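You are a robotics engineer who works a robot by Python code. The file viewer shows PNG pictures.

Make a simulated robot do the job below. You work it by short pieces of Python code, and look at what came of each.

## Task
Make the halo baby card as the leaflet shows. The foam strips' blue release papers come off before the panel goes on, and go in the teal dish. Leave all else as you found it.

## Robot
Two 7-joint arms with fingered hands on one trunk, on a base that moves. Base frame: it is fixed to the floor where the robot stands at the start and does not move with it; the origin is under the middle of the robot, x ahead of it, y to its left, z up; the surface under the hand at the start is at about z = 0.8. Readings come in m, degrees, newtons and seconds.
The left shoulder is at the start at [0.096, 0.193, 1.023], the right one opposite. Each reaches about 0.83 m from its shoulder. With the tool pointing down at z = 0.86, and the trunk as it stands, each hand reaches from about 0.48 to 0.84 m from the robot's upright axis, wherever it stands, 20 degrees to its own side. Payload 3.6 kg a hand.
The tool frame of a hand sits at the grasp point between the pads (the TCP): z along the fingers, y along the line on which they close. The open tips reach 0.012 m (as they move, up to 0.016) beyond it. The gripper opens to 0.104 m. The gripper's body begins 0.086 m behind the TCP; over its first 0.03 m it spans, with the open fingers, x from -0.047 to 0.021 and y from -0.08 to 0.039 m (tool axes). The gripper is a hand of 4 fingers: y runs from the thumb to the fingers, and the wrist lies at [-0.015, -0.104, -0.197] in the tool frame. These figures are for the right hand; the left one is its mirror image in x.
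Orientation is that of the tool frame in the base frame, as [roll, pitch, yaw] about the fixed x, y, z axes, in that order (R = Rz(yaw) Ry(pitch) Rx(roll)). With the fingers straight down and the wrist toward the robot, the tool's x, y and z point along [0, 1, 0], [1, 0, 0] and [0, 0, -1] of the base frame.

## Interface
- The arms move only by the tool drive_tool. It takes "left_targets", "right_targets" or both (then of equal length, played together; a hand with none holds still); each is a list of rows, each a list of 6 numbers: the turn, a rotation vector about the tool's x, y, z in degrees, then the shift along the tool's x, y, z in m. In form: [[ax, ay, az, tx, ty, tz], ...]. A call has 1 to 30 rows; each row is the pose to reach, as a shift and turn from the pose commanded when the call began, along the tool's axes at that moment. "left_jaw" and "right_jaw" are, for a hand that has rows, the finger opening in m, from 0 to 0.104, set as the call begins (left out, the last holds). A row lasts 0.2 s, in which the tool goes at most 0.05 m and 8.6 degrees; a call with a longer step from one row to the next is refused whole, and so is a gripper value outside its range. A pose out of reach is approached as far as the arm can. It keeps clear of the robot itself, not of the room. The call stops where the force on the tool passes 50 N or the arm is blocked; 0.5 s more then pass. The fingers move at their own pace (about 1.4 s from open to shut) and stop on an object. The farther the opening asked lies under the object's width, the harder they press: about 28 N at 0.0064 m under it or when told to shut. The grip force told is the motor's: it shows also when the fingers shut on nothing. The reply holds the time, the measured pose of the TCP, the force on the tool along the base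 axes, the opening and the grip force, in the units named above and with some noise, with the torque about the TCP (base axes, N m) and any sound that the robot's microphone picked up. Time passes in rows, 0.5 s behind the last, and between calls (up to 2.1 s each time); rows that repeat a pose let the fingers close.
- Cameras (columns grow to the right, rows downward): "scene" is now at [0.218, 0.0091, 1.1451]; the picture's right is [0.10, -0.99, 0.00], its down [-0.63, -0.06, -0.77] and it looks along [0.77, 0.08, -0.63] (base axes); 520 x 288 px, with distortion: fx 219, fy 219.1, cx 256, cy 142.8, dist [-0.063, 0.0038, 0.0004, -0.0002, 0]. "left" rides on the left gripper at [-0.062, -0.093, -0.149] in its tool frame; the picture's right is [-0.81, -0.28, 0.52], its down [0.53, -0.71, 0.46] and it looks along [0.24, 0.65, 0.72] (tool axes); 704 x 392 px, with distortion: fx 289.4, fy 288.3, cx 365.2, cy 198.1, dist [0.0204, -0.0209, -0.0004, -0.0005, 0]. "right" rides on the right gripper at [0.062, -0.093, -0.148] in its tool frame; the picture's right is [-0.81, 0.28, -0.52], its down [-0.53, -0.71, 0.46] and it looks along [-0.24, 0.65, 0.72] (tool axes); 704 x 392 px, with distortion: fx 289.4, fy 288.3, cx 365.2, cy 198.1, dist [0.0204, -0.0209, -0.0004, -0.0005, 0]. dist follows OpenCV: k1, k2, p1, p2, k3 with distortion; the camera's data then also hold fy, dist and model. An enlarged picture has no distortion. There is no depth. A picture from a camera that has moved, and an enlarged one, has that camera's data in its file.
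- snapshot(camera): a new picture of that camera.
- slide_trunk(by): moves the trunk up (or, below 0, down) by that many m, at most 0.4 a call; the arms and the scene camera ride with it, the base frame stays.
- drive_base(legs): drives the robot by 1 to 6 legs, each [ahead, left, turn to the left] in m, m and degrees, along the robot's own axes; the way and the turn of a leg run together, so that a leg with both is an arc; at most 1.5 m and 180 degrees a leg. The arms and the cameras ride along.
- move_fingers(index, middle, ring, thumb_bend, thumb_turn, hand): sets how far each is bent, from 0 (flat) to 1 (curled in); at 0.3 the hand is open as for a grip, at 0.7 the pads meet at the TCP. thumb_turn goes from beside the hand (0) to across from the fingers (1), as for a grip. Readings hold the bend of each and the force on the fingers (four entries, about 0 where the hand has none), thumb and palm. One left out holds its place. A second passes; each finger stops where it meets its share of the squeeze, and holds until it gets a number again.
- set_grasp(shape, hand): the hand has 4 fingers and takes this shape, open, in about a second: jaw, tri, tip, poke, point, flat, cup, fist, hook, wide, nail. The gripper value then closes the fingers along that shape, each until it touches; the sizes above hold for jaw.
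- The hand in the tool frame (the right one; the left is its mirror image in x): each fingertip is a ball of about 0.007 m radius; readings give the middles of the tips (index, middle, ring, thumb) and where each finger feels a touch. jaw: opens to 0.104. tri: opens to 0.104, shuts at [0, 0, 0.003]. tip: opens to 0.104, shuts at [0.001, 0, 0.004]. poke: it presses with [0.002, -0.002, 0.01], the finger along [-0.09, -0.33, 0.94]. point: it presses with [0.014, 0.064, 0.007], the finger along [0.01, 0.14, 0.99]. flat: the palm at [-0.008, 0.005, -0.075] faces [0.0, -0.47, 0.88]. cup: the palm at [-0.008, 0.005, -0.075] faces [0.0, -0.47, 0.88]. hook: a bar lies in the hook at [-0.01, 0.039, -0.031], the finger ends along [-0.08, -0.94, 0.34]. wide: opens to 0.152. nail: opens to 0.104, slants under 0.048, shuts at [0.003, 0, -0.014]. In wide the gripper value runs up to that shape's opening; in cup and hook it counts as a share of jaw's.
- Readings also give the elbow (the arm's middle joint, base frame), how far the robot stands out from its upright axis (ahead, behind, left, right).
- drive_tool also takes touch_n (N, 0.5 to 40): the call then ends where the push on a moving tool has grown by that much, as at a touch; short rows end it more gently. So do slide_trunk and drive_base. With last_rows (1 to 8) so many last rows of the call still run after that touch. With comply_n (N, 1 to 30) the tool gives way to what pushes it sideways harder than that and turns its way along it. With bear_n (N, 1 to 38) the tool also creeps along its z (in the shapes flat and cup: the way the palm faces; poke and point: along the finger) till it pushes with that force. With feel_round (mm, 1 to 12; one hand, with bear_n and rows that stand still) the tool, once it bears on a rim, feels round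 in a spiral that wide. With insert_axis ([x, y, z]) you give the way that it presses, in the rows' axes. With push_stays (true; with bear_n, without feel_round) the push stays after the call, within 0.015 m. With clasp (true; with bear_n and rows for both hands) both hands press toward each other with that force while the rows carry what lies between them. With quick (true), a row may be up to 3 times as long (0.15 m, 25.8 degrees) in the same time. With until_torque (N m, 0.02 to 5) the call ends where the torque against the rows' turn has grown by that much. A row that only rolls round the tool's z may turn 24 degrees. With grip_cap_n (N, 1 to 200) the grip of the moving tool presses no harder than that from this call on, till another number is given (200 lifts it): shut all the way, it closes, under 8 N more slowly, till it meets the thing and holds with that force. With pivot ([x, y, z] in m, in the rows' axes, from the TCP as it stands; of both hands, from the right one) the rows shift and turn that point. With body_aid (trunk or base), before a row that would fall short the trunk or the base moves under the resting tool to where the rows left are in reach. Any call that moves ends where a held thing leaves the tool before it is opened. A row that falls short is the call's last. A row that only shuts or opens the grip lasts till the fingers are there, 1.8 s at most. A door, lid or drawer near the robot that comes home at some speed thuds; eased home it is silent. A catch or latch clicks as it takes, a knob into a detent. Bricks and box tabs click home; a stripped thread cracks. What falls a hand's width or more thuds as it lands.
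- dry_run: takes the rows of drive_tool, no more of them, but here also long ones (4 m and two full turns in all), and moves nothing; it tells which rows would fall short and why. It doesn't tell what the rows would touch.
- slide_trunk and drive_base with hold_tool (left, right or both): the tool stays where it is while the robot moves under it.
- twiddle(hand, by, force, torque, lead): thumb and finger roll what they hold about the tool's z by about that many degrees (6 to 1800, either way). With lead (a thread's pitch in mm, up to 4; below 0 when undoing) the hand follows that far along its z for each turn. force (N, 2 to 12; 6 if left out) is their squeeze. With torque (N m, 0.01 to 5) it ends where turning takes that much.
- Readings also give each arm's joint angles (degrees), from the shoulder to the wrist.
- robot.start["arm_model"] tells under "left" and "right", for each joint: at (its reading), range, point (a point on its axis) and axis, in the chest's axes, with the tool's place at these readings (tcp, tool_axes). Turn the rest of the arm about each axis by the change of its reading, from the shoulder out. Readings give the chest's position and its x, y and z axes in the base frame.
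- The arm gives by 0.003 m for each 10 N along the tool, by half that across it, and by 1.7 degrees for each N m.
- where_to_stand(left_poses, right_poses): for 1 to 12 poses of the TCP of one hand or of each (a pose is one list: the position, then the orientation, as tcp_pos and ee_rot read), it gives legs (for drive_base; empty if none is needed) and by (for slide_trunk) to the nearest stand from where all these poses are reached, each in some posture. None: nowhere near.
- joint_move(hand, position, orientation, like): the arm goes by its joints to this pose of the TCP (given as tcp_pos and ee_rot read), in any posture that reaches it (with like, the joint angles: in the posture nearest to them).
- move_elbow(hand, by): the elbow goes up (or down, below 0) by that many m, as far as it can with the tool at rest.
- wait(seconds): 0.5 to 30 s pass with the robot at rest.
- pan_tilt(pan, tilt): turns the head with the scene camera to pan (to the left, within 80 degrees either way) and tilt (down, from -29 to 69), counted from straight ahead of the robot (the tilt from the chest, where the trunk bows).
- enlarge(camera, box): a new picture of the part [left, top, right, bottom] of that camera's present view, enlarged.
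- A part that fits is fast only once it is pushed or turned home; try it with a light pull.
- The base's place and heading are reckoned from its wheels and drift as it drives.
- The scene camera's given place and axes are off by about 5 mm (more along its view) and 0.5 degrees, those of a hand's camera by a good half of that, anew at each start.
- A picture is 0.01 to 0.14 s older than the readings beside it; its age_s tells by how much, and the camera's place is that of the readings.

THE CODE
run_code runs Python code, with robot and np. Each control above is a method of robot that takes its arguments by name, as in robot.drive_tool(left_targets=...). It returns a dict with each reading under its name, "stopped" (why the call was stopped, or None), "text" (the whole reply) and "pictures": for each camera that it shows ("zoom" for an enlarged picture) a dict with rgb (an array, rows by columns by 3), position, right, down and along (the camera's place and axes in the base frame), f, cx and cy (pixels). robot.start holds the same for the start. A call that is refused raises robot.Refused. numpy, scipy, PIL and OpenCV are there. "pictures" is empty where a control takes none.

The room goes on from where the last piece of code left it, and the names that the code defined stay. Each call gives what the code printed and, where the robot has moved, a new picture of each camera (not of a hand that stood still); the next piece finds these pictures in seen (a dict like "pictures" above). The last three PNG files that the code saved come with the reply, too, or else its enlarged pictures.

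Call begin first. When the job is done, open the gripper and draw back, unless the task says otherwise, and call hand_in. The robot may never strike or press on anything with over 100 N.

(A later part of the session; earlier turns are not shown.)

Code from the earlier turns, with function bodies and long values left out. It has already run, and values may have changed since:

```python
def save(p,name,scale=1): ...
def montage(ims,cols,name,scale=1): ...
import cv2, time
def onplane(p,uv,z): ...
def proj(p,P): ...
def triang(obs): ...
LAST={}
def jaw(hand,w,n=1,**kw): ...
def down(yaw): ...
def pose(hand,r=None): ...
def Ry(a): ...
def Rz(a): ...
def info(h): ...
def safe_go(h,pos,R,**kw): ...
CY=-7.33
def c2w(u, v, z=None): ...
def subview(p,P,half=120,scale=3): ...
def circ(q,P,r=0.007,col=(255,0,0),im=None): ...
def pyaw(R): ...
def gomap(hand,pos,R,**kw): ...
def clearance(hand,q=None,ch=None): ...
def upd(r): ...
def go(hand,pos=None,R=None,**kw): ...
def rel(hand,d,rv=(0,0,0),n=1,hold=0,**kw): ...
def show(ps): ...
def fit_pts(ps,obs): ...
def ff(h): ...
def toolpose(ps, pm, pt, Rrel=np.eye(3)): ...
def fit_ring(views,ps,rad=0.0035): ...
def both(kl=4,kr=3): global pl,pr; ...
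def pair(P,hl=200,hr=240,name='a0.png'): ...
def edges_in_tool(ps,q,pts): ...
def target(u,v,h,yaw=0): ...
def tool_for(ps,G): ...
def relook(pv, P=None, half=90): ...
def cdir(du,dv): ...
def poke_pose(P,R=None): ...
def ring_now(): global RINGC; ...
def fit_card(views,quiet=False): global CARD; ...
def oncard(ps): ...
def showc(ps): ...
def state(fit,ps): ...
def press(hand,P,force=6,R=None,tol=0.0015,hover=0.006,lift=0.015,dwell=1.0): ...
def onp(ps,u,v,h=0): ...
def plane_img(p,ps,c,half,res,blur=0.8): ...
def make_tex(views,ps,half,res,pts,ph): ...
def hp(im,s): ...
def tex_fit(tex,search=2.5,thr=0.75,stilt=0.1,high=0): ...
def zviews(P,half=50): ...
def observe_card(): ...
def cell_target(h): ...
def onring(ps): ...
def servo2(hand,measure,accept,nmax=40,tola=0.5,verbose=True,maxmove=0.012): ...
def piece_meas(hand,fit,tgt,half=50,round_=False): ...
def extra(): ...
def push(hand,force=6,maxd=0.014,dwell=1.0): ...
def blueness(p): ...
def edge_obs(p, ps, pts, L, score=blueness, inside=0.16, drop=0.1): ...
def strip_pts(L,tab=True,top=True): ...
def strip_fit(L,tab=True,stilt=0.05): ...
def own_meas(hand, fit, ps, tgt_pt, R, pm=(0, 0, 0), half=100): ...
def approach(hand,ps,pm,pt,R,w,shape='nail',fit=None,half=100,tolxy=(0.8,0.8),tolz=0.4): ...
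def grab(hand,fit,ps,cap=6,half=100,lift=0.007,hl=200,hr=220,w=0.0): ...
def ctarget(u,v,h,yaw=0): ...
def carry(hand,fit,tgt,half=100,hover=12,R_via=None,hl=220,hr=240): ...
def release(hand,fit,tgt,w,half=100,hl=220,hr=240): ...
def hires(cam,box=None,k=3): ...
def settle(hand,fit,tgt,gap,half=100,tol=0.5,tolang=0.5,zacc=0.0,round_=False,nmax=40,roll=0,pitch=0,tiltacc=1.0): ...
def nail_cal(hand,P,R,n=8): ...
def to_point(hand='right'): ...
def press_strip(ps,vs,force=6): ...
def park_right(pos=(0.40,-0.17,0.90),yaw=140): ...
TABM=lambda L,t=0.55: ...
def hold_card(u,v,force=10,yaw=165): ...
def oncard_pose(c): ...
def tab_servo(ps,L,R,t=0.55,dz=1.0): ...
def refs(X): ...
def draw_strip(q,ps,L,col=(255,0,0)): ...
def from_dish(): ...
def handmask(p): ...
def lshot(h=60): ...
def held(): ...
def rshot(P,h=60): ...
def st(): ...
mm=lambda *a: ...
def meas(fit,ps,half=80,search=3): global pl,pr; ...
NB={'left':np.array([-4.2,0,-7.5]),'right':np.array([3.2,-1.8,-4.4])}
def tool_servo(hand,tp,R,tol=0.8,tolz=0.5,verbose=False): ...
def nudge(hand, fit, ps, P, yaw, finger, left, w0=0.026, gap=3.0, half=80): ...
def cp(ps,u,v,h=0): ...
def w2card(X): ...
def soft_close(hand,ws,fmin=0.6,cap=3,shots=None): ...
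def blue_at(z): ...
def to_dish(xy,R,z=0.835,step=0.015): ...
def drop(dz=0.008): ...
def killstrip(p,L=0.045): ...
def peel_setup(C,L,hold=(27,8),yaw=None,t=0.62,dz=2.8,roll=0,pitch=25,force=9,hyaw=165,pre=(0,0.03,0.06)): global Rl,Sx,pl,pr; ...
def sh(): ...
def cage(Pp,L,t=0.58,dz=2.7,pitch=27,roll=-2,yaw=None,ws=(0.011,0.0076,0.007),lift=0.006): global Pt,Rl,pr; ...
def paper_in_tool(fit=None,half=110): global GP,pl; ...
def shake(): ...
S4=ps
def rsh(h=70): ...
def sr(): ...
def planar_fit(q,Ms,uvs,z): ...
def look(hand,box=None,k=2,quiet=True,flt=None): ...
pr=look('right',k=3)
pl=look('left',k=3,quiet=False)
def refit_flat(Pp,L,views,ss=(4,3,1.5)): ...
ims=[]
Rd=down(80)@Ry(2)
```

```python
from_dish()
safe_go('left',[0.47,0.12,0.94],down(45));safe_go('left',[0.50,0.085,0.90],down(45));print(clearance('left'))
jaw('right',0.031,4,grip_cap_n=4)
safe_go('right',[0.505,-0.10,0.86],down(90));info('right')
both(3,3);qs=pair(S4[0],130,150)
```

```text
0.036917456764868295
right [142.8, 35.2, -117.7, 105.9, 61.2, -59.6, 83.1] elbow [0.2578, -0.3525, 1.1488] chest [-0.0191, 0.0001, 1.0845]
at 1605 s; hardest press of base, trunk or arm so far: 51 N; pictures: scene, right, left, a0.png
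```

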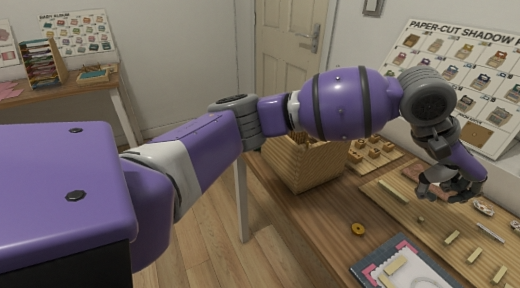

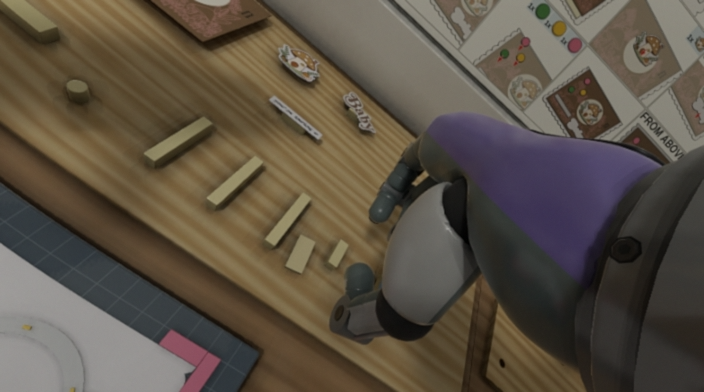

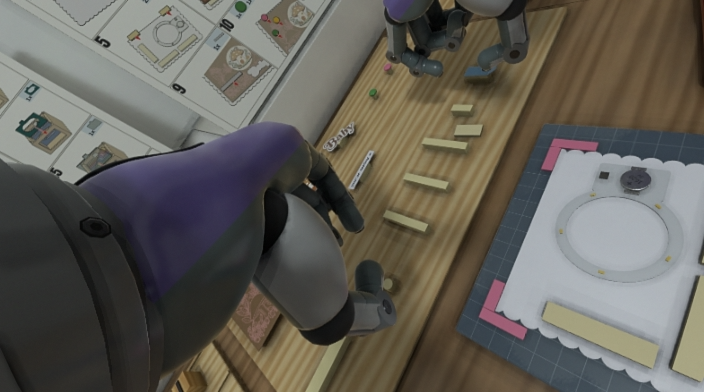

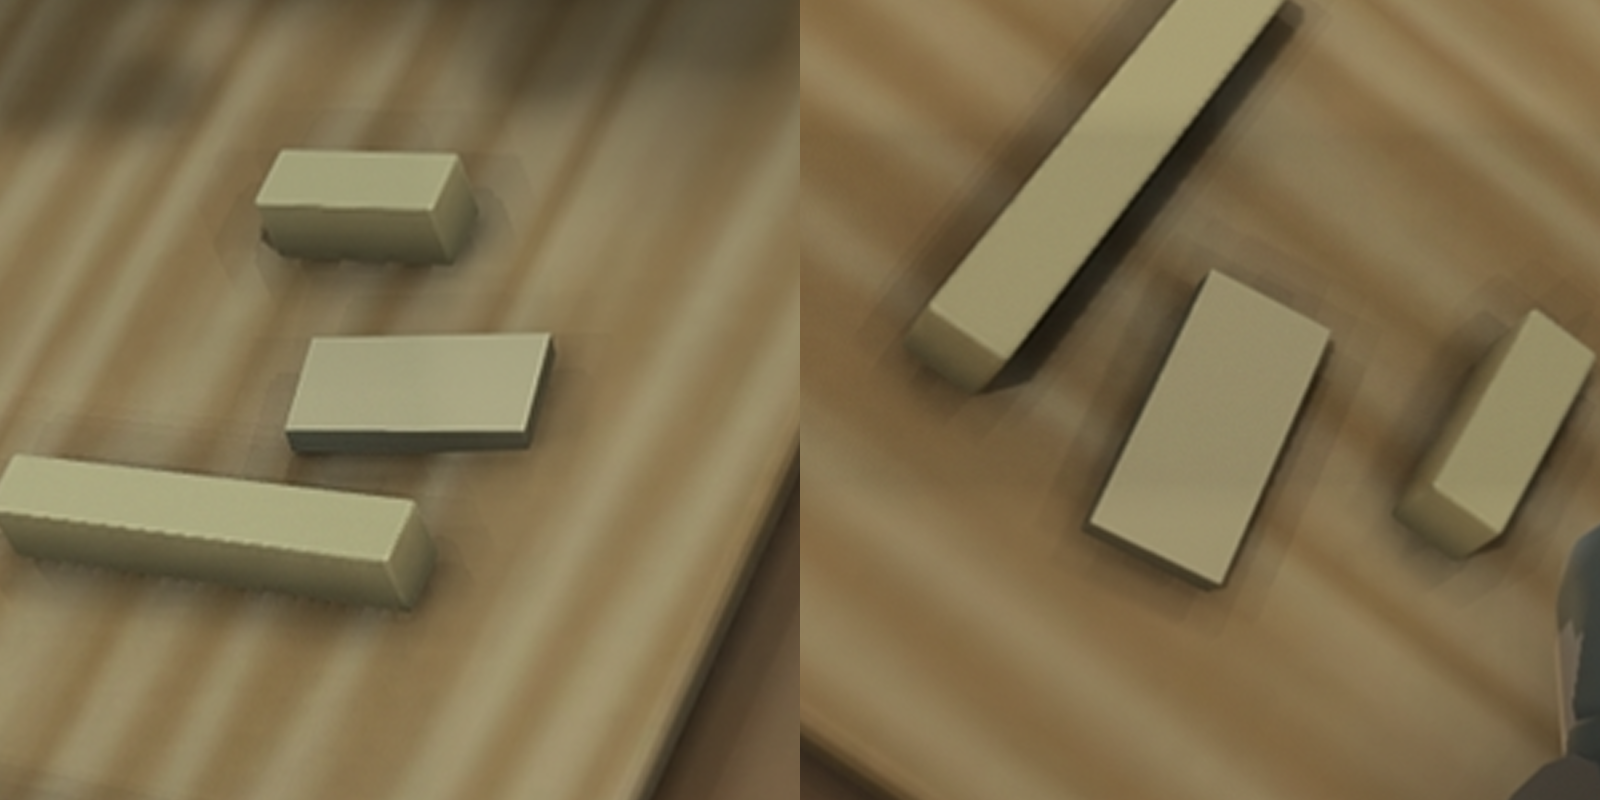

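```python
MF=[mm(-6.35,13,0),mm(6.35,13,0),mm(6.35,-13,0),mm(-6.35,-13,0)]
obs=[(qs[0],m_,uv) for m_,uv in zip(MF,[(286,432),(312,338),(550,333),(526,431)])]+[(qs[1],m_,uv) for m_,uv in zip(MF,[(413,269),(532,331),(421,584),(290,522)])]
F4,e=fit_pts(S4,obs);print(show(F4),e.round(1),show(S4))
F4=(np.r_[F4[0][:2],0.8081],Rz(pyaw(F4[1])-90))
Rf=down(pyaw(F4[1])+90-5)
tp=onp(F4,0.5,0,-3.5)-Rf@NB['right']/1000
gomap('right',tp+[0,0,0.025],Rf);ok=tool_servo('right',tp,Rf,tol=0.8,tolz=0.35,verbose=True);sr();print(ff('right'))
both(3,3);qs=pair(F4[0],150,200)
```

```text
pos [ 0.5086 -0.0774  0.8081] card [ 82.27 140.22] z-card -3.07 yaw-card 9.54 tilt [1.5 3.9] [-1.  -0.3  0.8  0.   1.2 -0.1 -1.   0.4 -1.4  0.1 -0.  -0.3  0.4  0.2  0.1 -0.1] pos [ 0.5097 -0.0752  0.8081] card [ 79.92 141.03] z-card -3.06 yaw-card 10.53 tilt [-0.1 -1. ]
   0 [-1.55 -0.7   2.2 ] [-0.12  0.01 -0.21] [0.  0.1] 0.5
   1 [-0.07 -0.4   0.86] [-0.1   0.05 -0.21] [0.1 0. ] 0.8
   2 [ 0.04 -0.4   1.05] [-0.11  0.02 -0.22] [0.1 0. ] -0.1
   3 [0.47 0.57 0.08] [-0.15  0.03 -0.22] [0. 0.] 0.2
servo ok after 3 [0.47 0.57 0.08] [-0.15  0.03 -0.22]
1609.4 [0.5111, -0.0821, 0.8004] 0.0317 [0. 0.] [] None []
[0.  0.  0.  0.  0.  0.1]
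at 1609 s; hardest press of base, trunk or arm so far: 51 N; pictures: scene, right, a0.png
```

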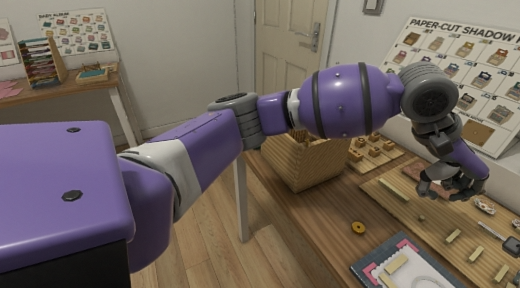

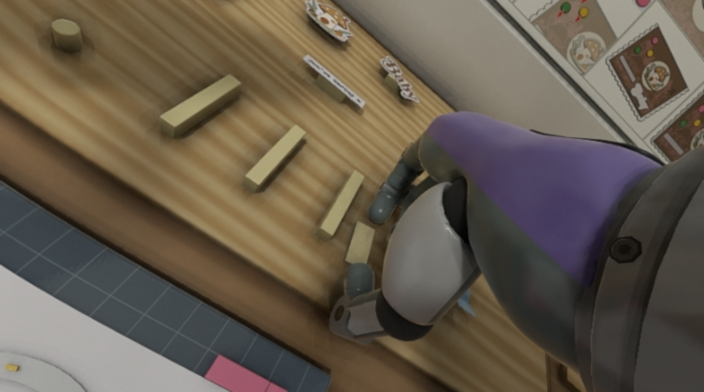

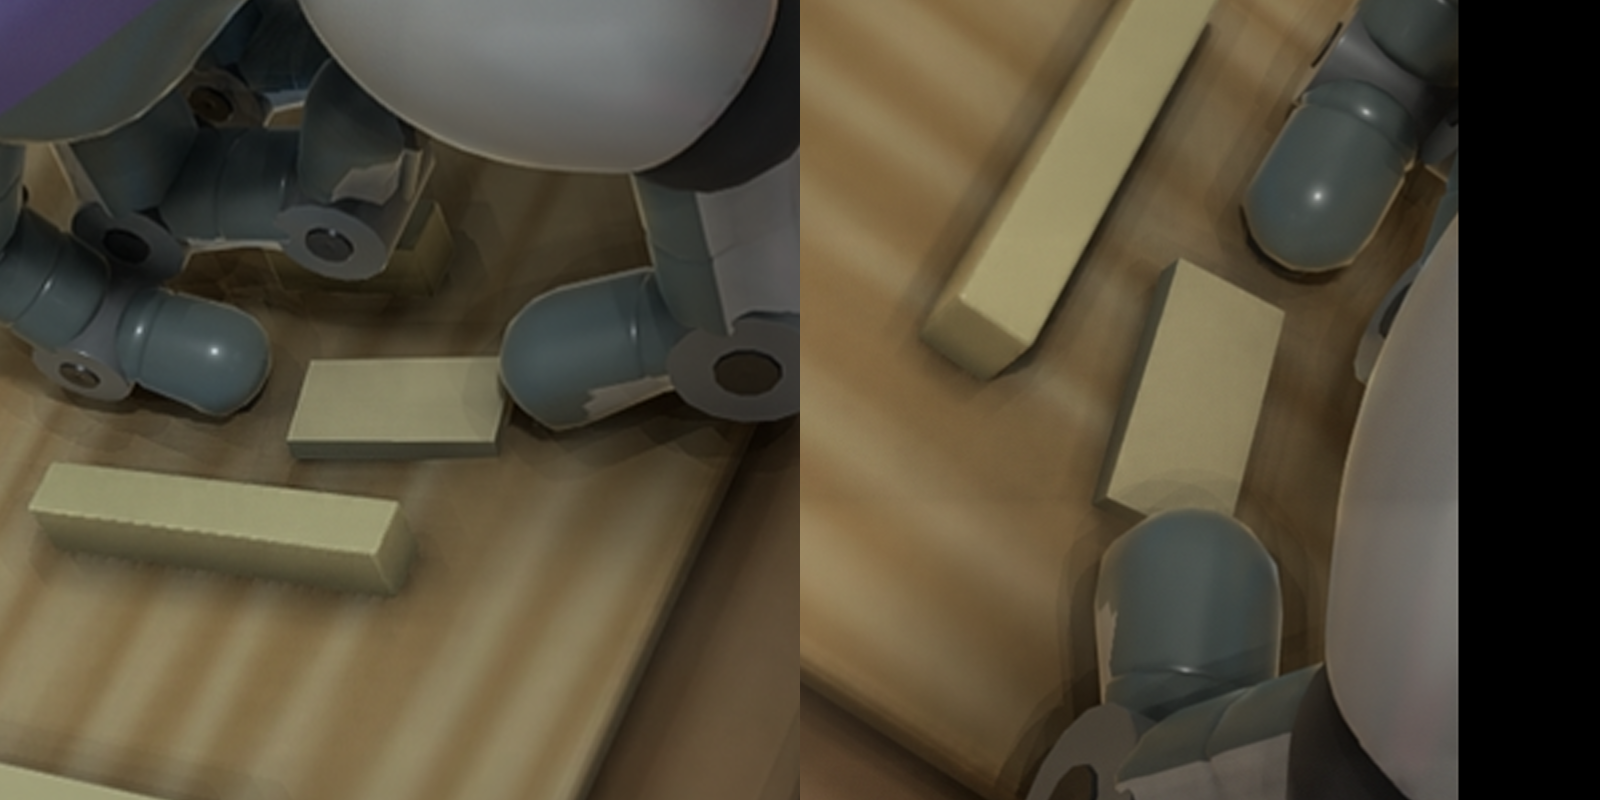

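```python
ims=[]
def sh2(): rsh(80);ims.append(relook(pl,F4[0]+[0,0,0.003],35))
jaw('right',0.016,10,grip_cap_n=7);sr();print(LAST['right_mean force']);sh2()
rel('right',[0,0,0.005],n=4,hold=2);sr();print(LAST['right_mean force']);sh2()
upd(robot.wait(seconds=2));sr();print(LAST['right_mean force']);sh2()
montage(ims,2,'a0.png')
```

```text
1612.0 [0.5108, -0.0812, 0.8013] 0.021 [6.9 7.1] [' [[0.0017, 0.0129, -0.0078], -, -, [0.0035, -0.0143, -0.0086]]'] None []
[-0.6, -0.23, 1.86]
1613.3 [0.5099, -0.0815, 0.8043] 0.0198 [5.5 5.3] [' [[0.0024, 0.0134, -0.0081], -, -, [0.0026, -0.0127, -0.0078]]'] None []
[-0.04, -0.43, 0.64]
1615.3 [0.5099, -0.0816, 0.8041] 0.0169 [0.1 0. ] [] None []
[-0.06, 0.14, -0.12]
at 1615 s; hardest press of base, trunk or arm so far: 51 N; pictures: scene, right, a0.png
```

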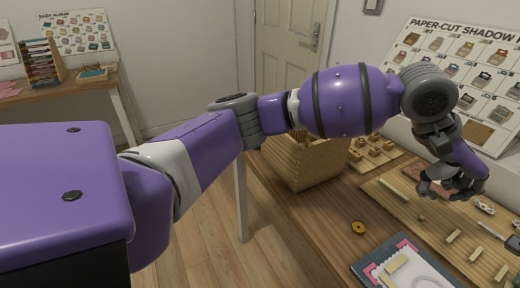

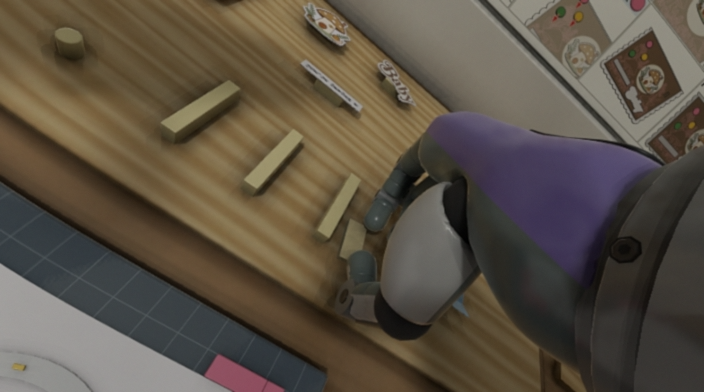

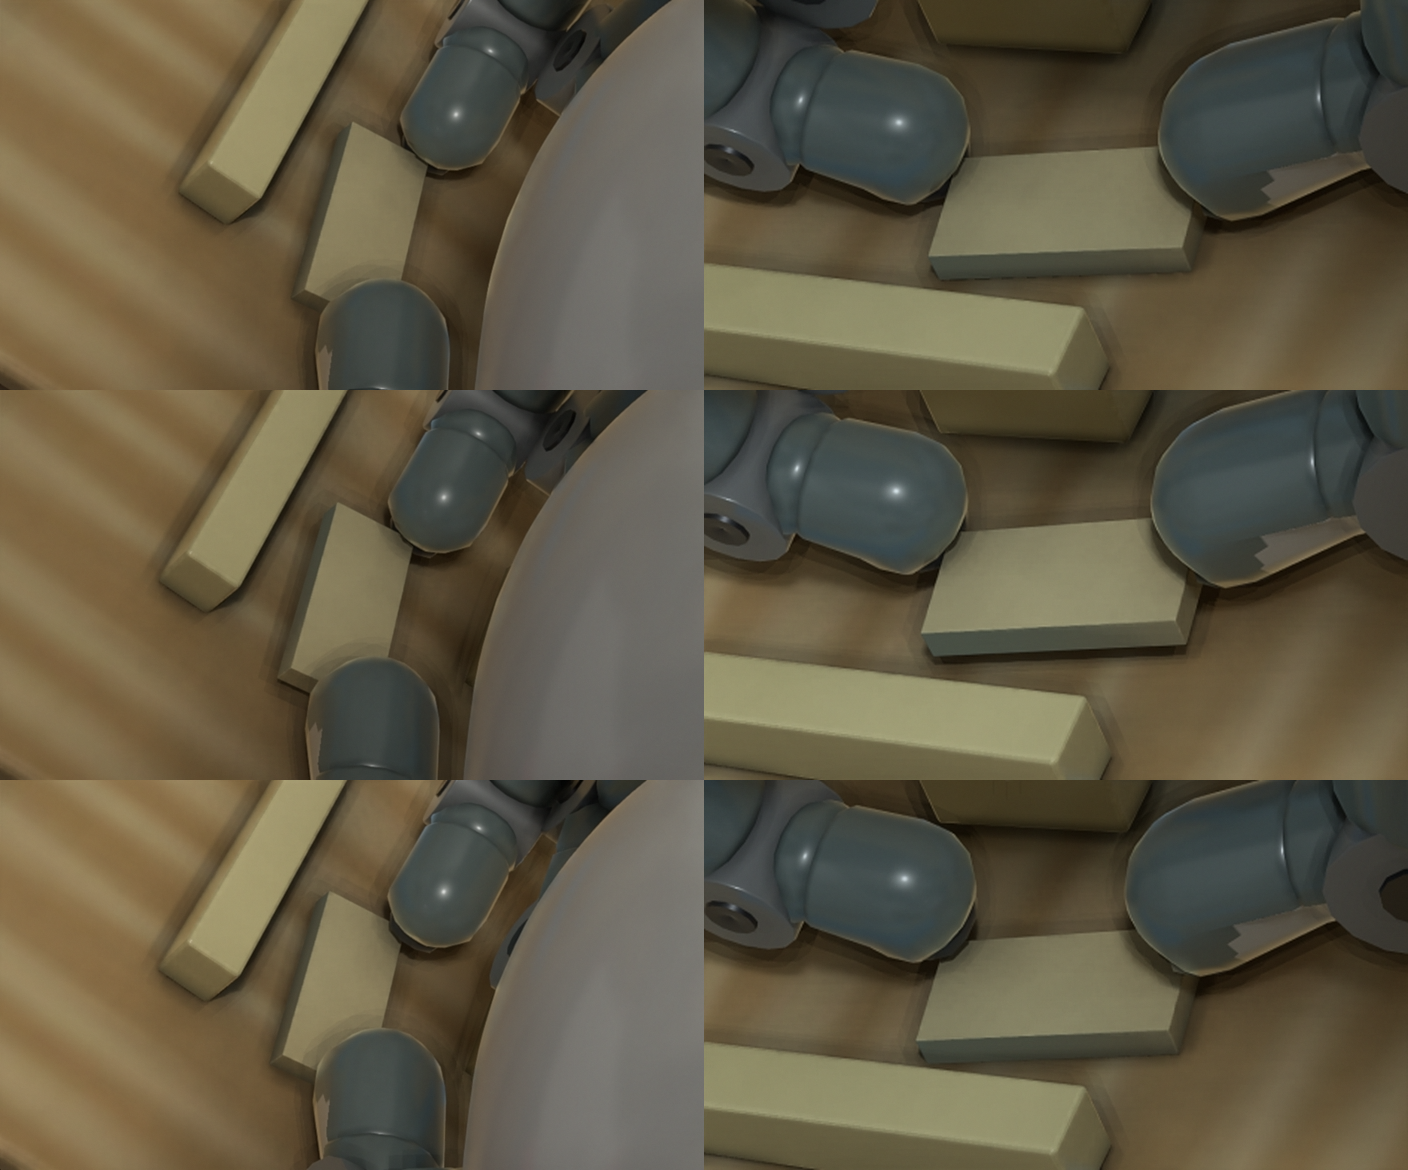

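```python
jaw('right',0.021,4);rel('right',[0,0,0.004],n=2)
both(4,4);c,Rq=pr['tcp'];tips=np.array(LAST['right_fingertips'])[[0,3]];print(tips*1000)
qs=[subview(p,F4[0]+[0,0,0.006],h,400/h) for p,h in ((pl,130),(pr,170))]
for q in qs:
    for t in tips: circ(q,c+Rq@(t+[0,0,0.0013]),0.007)
montage(qs,2,'a0.png')
```

```text
[[  3.6  18.3 -14.1]
 [  3.1 -18.3 -14.7]]
at 1617 s; hardest press of base, trunk or arm so far: 51 N; pictures: scene, right, a0.png
```

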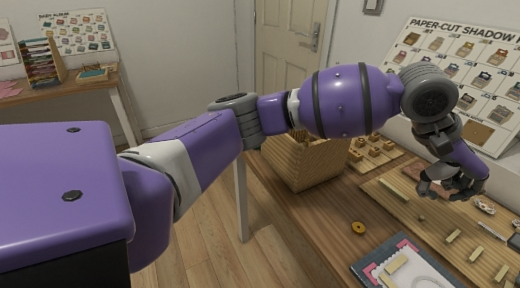

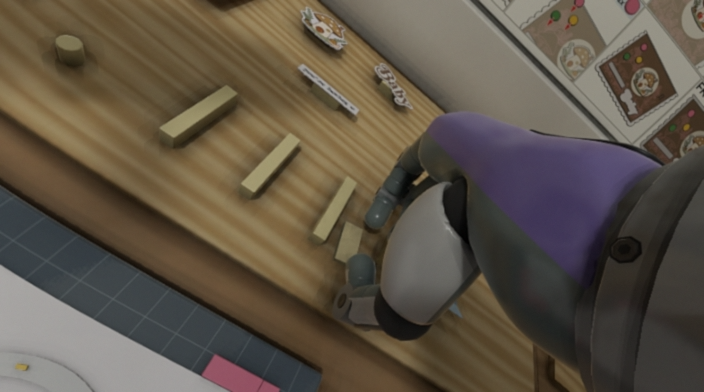

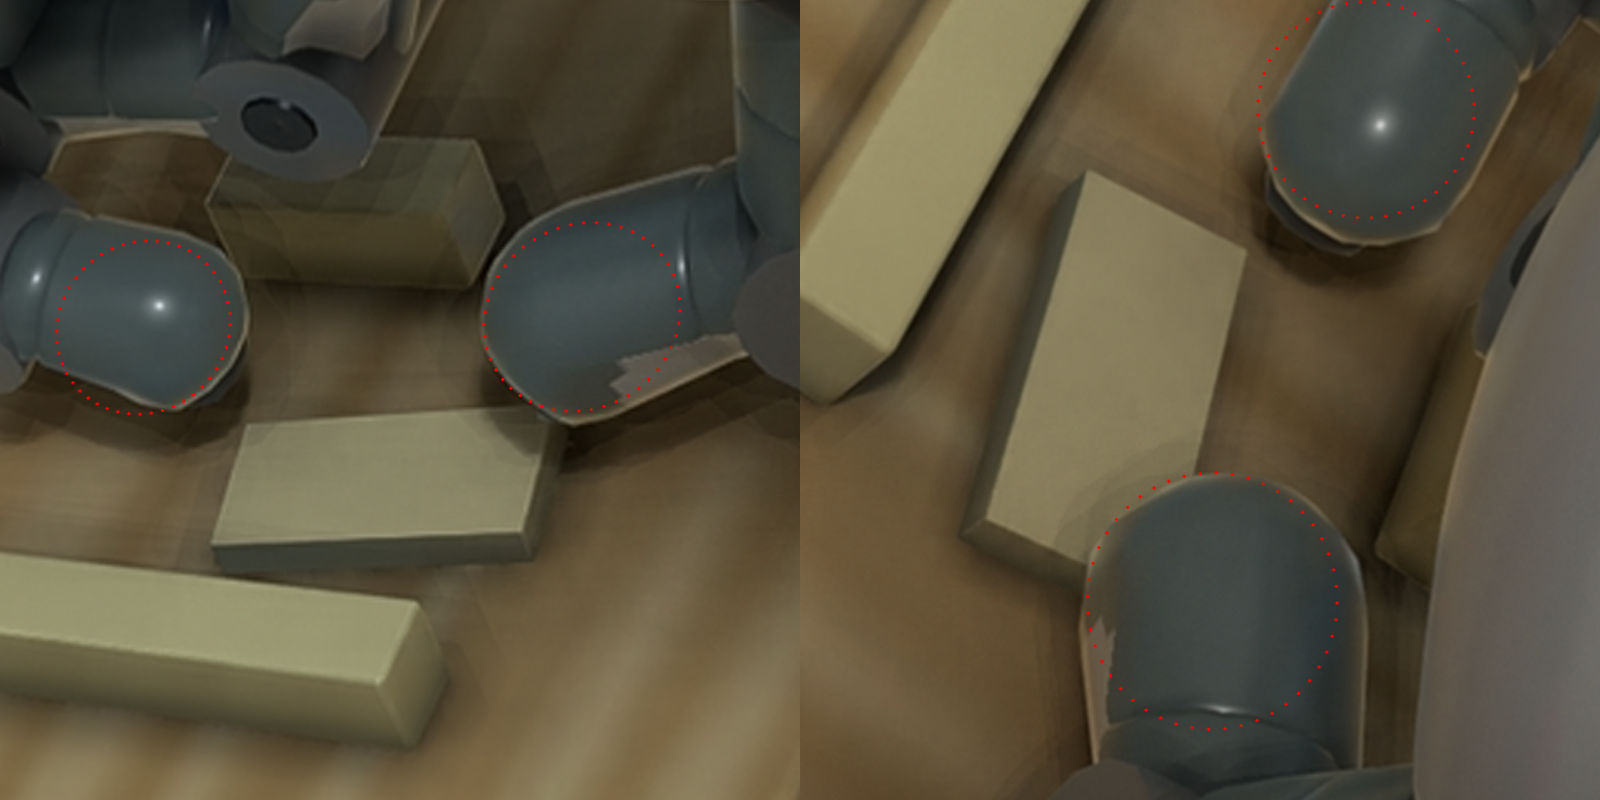

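```python
import inspect
both(3,3)
qs=pair(np.array([0.5086,-0.0774,0.8081]),200,240)
save(pl,'a1.png');save(pr,'a2.png')
```

```text
at 1617 s; hardest press of base, trunk or arm so far: 51 N; pictures: a0.png, a1.png, a2.png
```

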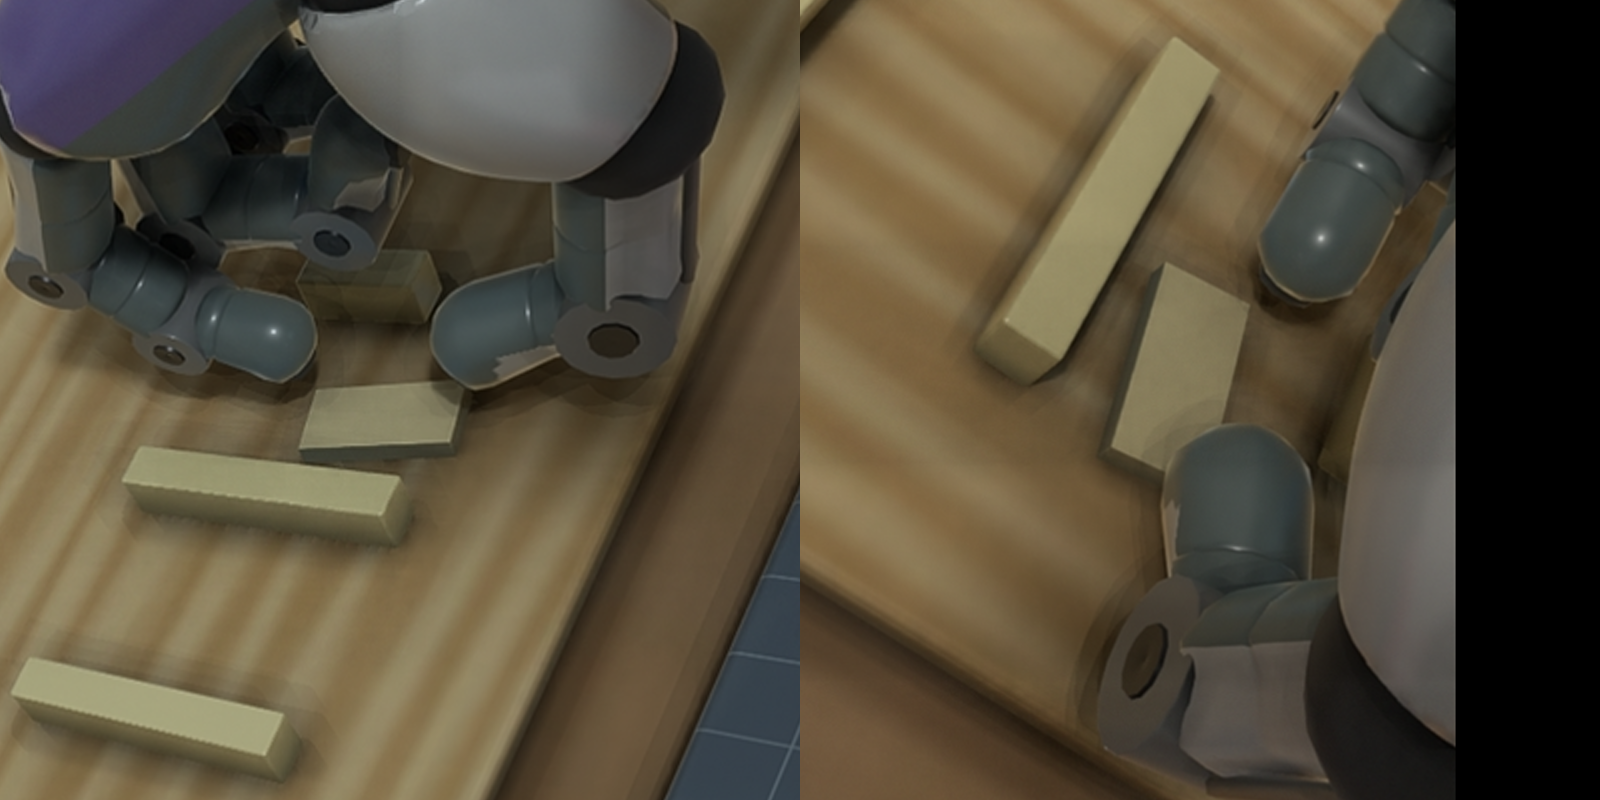

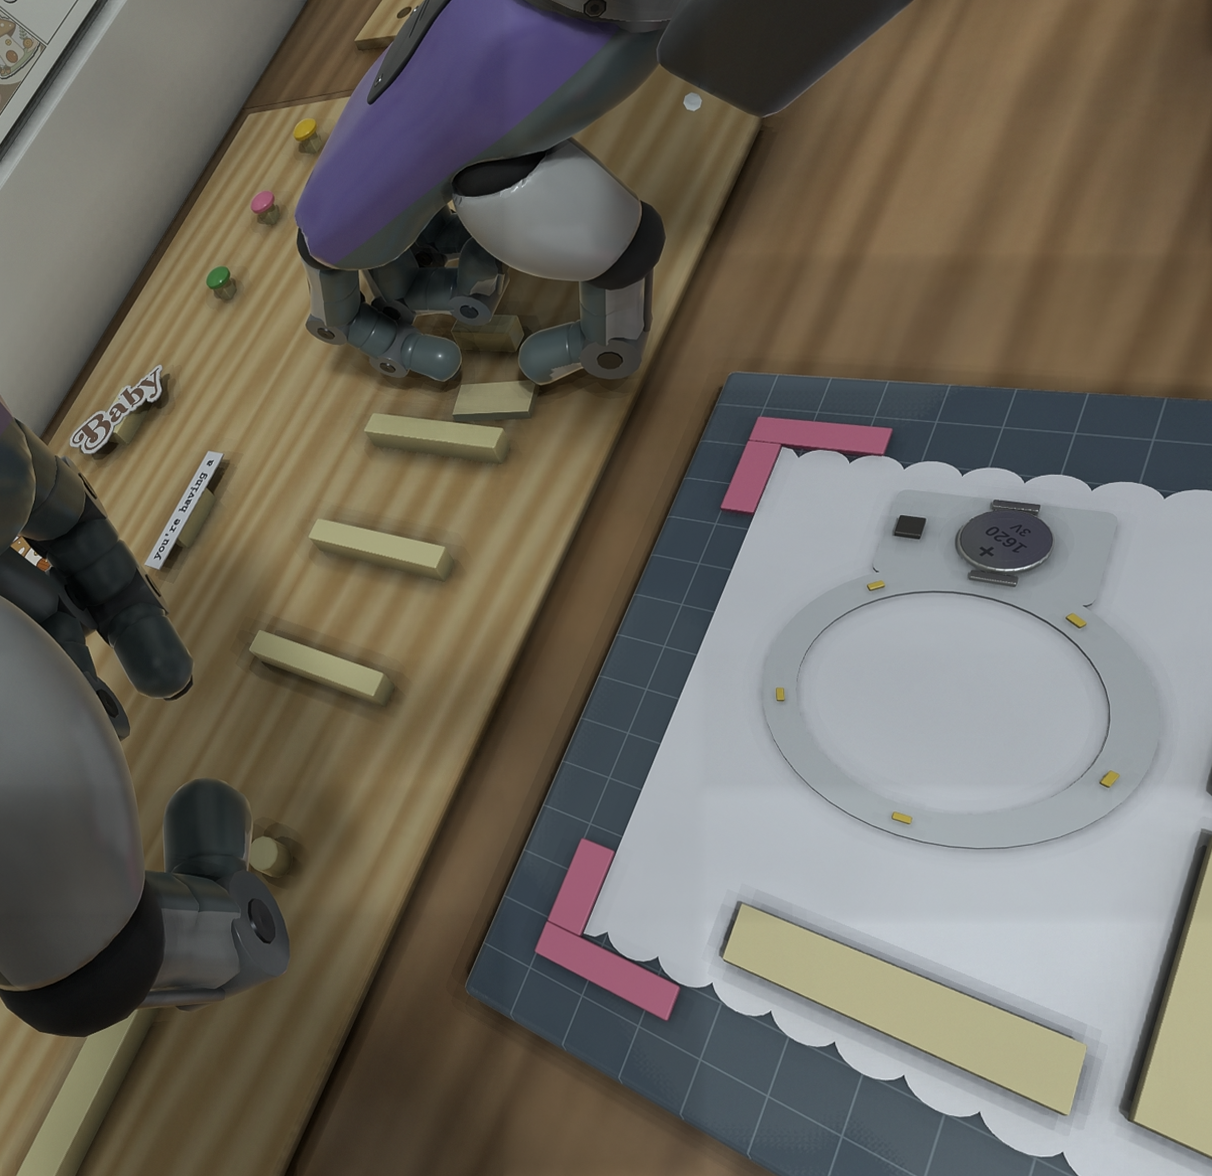

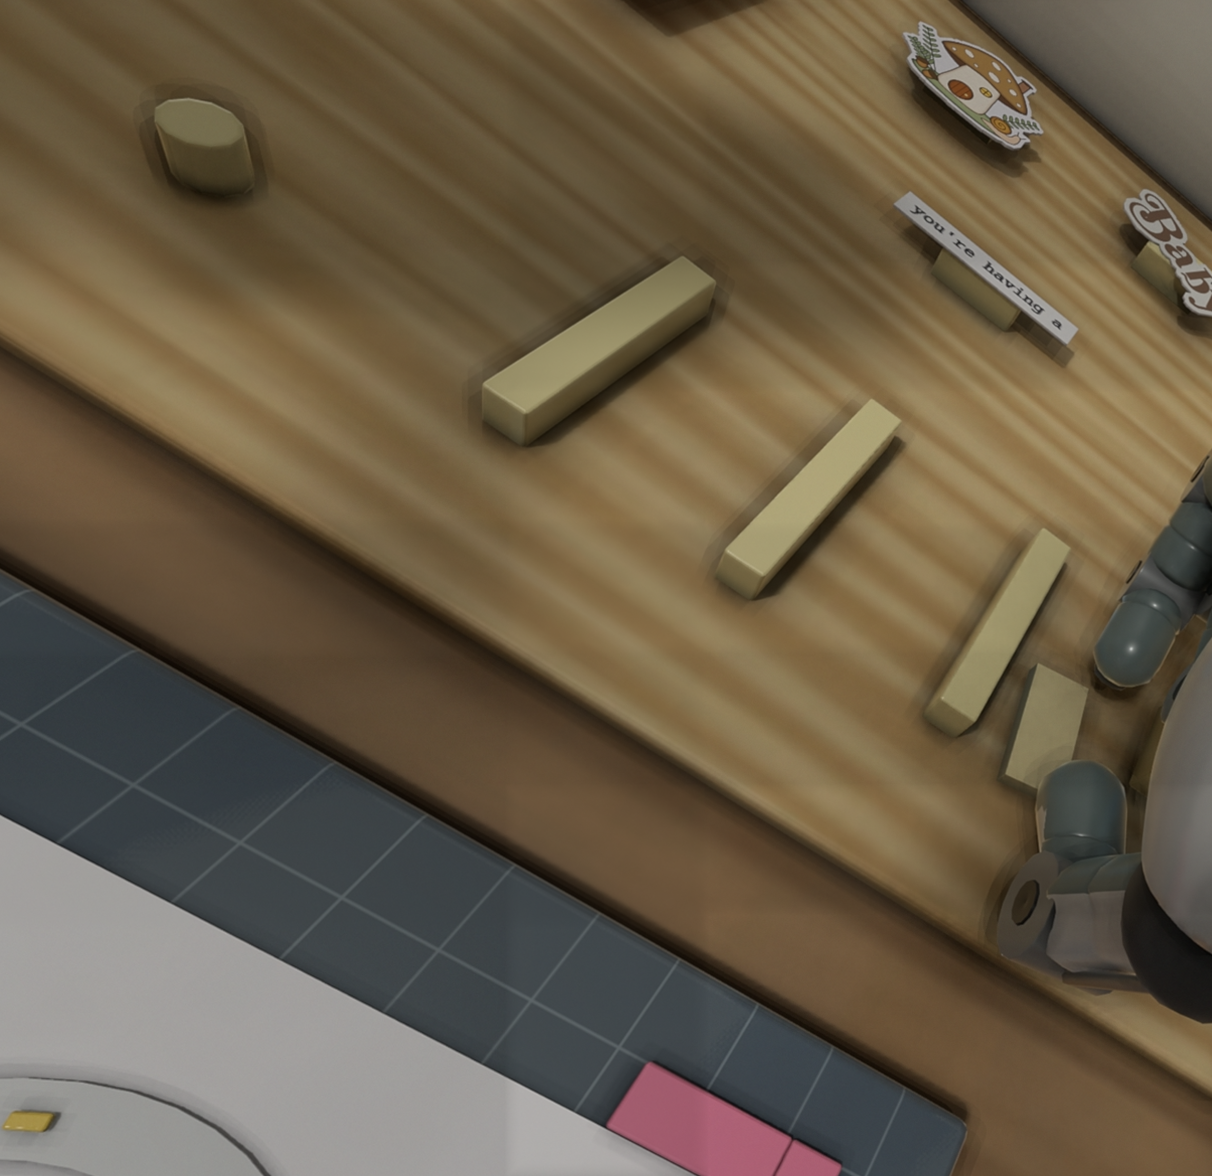

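```python
uL=[(300,449),(320,388),(468,380),(452,443)];uR=[(365,262),(448,303),(311,449)]
a=planar_fit(qs[0],MF,uL,0.8081);b=planar_fit(qs[1],[MF[0],MF[1],MF[3]],uR,0.8081)
print(showc(a),a[0]);print(showc(b),b[0])
for i,j in ((0,0),(1,1),(3,2)): print(triang([(qs[0],np.array(uL[i],float)),(qs[1],np.array(uR[j],float))]))
print(pr['tcp'],pose('right'))
print(LAST['text'])
```

```text
res [[0.1, -0.1], [0.2, 0.2], [-0.3, -0.0], [-0.0, -0.0]]
res [[-0.0, 0.2], [-0.1, -0.2], [0.1, -0.0]]
on card [ 78.68 141.63  -3.14] yaw 9.43 tilt [-0.  0.] [ 0.5107 -0.0744  0.8081]
on card [ 78.65 141.92  -3.14] yaw 10.60 tilt [-0.  0.] [ 0.511  -0.0744  0.8081]
(array([ 0.5234, -0.0674,  0.8082]), [9.661547681427088e-05, 9.66154768142569e-05])
(array([ 0.5226, -0.0788,  0.8103]), [0.0001610189074229537, 0.00016101890742316392])
(array([ 0.4978, -0.0689,  0.8075]), [6.252685393237093e-05, 6.252685393225403e-05])
(array([ 0.5103, -0.0821,  0.8093]), array([[ 0.0528,  0.9986,  0.0001],
       [ 0.9986, -0.0528, -0.0014],
       [-0.0014,  0.0001, -1.    ]])) (array([ 0.5107, -0.0824,  0.8094]), array([[ 0.0523,  0.9986,  0.0017],
       [ 0.9986, -0.0523, -0.0001],
       [ 0.    ,  0.0017, -1.    ]]))
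clock: 1617.2
left_tcp_pos: [0.5008, 0.0865, 0.8994]
left_ee_rot: [180.0, -0.2, 45.1]
left_force: [0.6, -0.5, 0.1]
left_torque: [0.01, 0.03, 0.0]
left_grip_width: 0.0222
left_grip_force: 0.0
left_shape: nail
left_bend: [0.72, 0.93, 0.95, 0.5, 1.0]
left_finger forces: [0.1, 0.0, 0.0, 0.0, 0.0, 0.0]
left_fingertips: [[-0.0025, 0.0192, -0.0138], [0.0092, -0.0044, -0.047], [0.0256, -0.0069, -0.0551], [-0.0015, -0.0198, -0.0149]]
left_joint angles: [108.7, 39.9, -62.9, 97.8, 74.4, -71.3, 8.4]
left_elbow: [0.2424, 0.3732, 1.0106]
right_tcp_pos: [0.5107, -0.0824, 0.8094]
right_ee_rot: [179.9, 0.0, 87.0]
right_force: [0.1, 0.7, -0.4]
right_torque: [0.02, 0.04, 0.02]
right_grip_width: 0.0212
right_grip_force: 0.1
right_shape: nail
right_bend: [0.72, 0.93, 0.95, 0.5, 1.0]
right_finger forces: [0.1, 0.0, 0.1, 0.0, 0.0, 0.1]
right_fingertips: [[0.0036, 0.0183, -0.0141], [-0.0088, -0.0037, -0.0474], [-0.0244, -0.0077, -0.0543], [0.0031, -0.0183, -0.0147]]
right_joint angles: [137.8, 30.0, -119.0, 102.2, 56.3, -59.9, 90.3]
right_elbow: [0.28, -0.327, 1.1213]
right joints allow a turn about the tool's z of: [80.0, -40.0]
trunk travel left (down, up): [-0.297, 0.239]
robot x, y, heading: [-0.0882, 0.0001, 0.0]
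stands out: [0.659, 0.285, 0.449, 0.399]
chest position: [-0.0173, -0.0003, 1.08]
chest axes: [[0.8253, 0.0022, -0.5647], [-0.0027, 1.0, -0.0001], [0.5647, 0.0016, 0.8253]]
head pan, tilt: [55.0, 35.0]
hardest press of base, trunk or arm so far: 51 N
stops so far: 1
at 1617 s; hardest press of base, trunk or arm so far: 51 N; pictures: none, as the robot has not moved
```

```python
F5=(np.array([0.5108,-0.0744,0.8081]),Rz(CY+10.0-90))
print(showc(F5))
for nm,uv in dict(nl=(207,320),nr=(262,360),fr=(418,72),fl=(376,38)).items():
    X=onplane(qs[1],np.array(uv,float),0.8141);print(nm,X,(F5[1].T@(X-F5[0])*1000).round(1))
for nm,uv in dict(a=(303,253),b=(432,250),c=(437,285),d=(300,285)).items():
    X=onplane(qs[0],np.array(uv,float),0.8141);print(nm,X,(F5[1].T@(X-F5[0])*1000).round(1))
c,Rq=pr['tcp']
# ball centres by triangulation
for nm,l,r_ in (('index',(278,338),(515,245)),('thumb',(470,335),(438,490))):
    X,e=triang([(qs[0],np.array(l,float)),(qs[1],np.array(r_,float))]);print(nm,(Rq.T@(X-c)*1000).round(1),e)
ims=[]
for q in qs:
    im=q['rgb'].copy()
    for t in (LAST['right_fingertips'][0],LAST['right_fingertips'][3]):
        X=c+Rq@np.array(t);u,v=proj(q,X);d=np.linalg.norm(X-q['position'])
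        d_=(X-q['position'])/d;e1=np.cross(d_,[0,0,1]);e1/=np.linalg.norm(e1);e2=np.cross(d_,e1)
        for a_ in np.linspace(0,6.28,60):
            uu,vv=proj(q,X+0.007*(e1*np.cos(a_)+e2*np.sin(a_)));cv2.circle(im,(int(uu),int(vv)),1,(255,0,0),-1)
    ims.append(dict(q,rgb=im))
montage(ims,2,'a0.png')
```

```text
on card [ 78.69 141.76  -3.14] yaw 9.95 tilt [-0.  0.]
nl [ 0.5025 -0.0506  0.8141] [-24.2  -7.2   6. ]
nr [ 0.5013 -0.058   0.8141] [-16.8  -8.7   6. ]
fr [ 0.5502 -0.0638  0.8141] [-8.8 39.8  6. ]
fl [ 0.5514 -0.0567  0.8141] [-15.8  41.4   6. ]
a [ 0.5327 -0.1059  0.8141] [32.5 20.4  6. ]
b [ 0.509  -0.1043  0.8141] [29.8 -3.2  6. ]
c [ 0.506  -0.0966  0.8141] [21.9 -5.8  6. ]
d [ 0.531  -0.0986  0.8141] [25.1 19.1  6. ]
index [  2.8  16.3 -12.9] [5.036388310225519e-05, 5.036388310231818e-05]
thumb [  1.4 -16.3 -11.5] [0.0004774120471906896, 0.0004774120471907694]
at 1617 s; hardest press of base, trunk or arm so far: 51 N; pictures: a0.png
```

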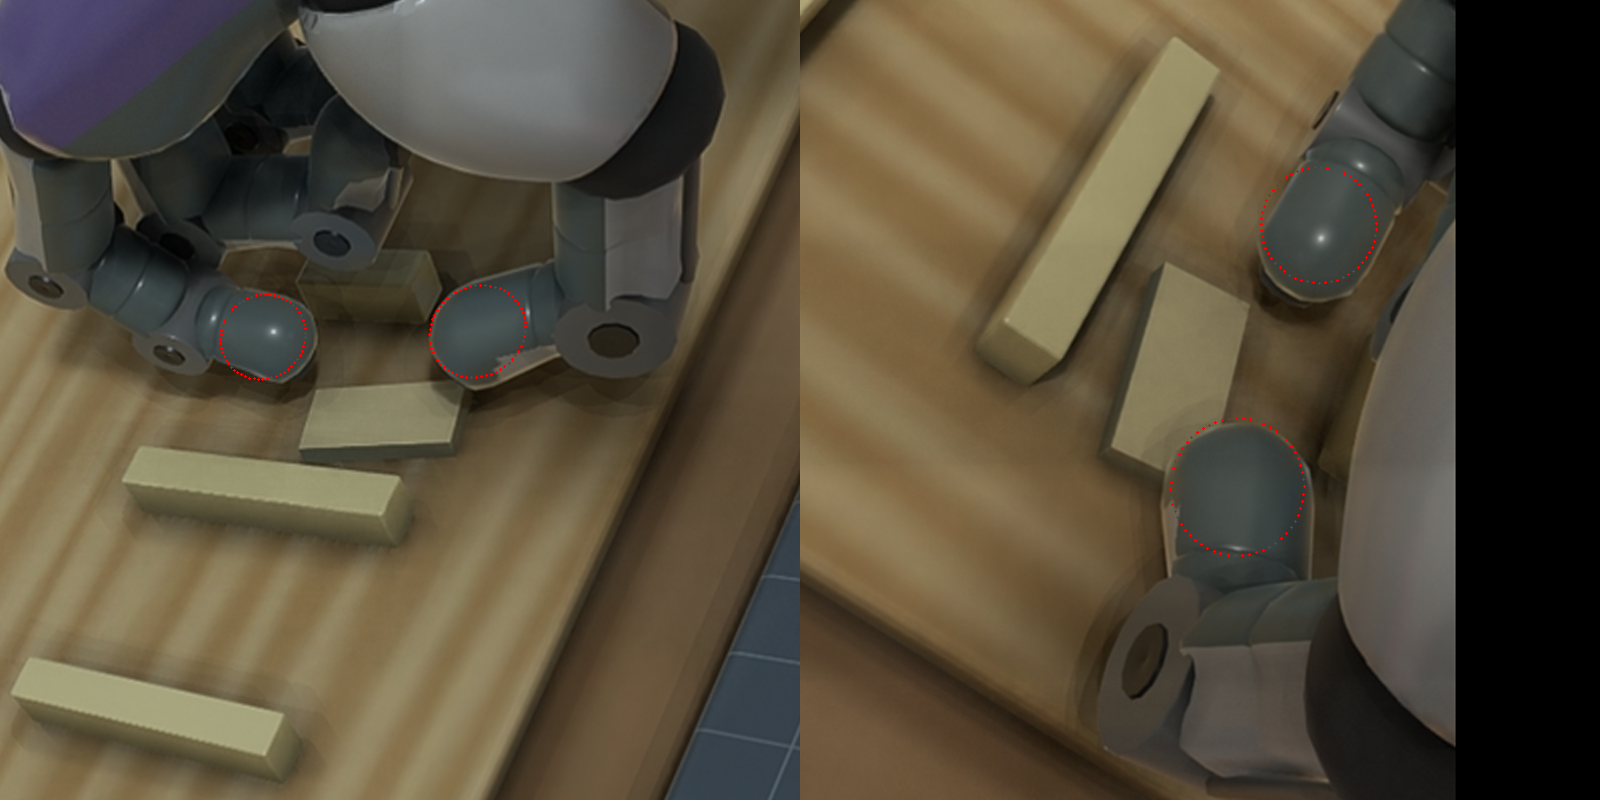

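```python
jaw('right',0.030,5,grip_cap_n=3)
Rf=down(89.0);PR=np.array([2.3,-0.7,-4.4])
tp=np.r_[F5[0][:2],0.8041+0.0012]-Rf@(PR/1000)
gomap('right',tp+[0,0,0.007],Rf)
ok=tool_servo('right',tp,Rf,tol=0.6,tolz=0.4,verbose=True);sr()
both(3,3);print(pr['tcp'][0]-tp,LAST['right_fingertips'])
qs=pair(F5[0],150,200)
```

```text
0 [-0.73 -1.52 -0.51] [-0.04  0.03 -0.02] [0.1 0.1] 0.0
   1 [0.34 0.68 0.94] [-0.05 -0.02 -0.06] [0.1 0. ] 0.5
   2 [0.3  0.58 0.94] [-0.05 -0.02 -0.04] [0. 0.] 0.5
   3 [0.29 0.53 0.86] [-0.03 -0.02 -0.04] [0.1 0.1] 0.4
   4 [-0.19 -0.44  0.91] [-0.04 -0.01 -0.02] [0.1 0.1] -0.4
   5 [0.19 0.44 0.45] [-0.06  0.   -0.04] [0. 0.] -0.1
servo ok after 5 [0.19 0.44 0.45] [-0.06  0.   -0.04]
1623.0 [0.5121, -0.0779, 0.8005] 0.0303 [0. 0.] [] None []
[ 0.0005 -0.0002  0.0005] [[0.0016, 0.0223, -0.0138], [-0.0088, -0.0037, -0.0474], [-0.0244, -0.0077, -0.0543], [0.0022, -0.0231, -0.015]]
at 1623 s; hardest press of base, trunk or arm so far: 51 N; pictures: scene, right, a0.png
```

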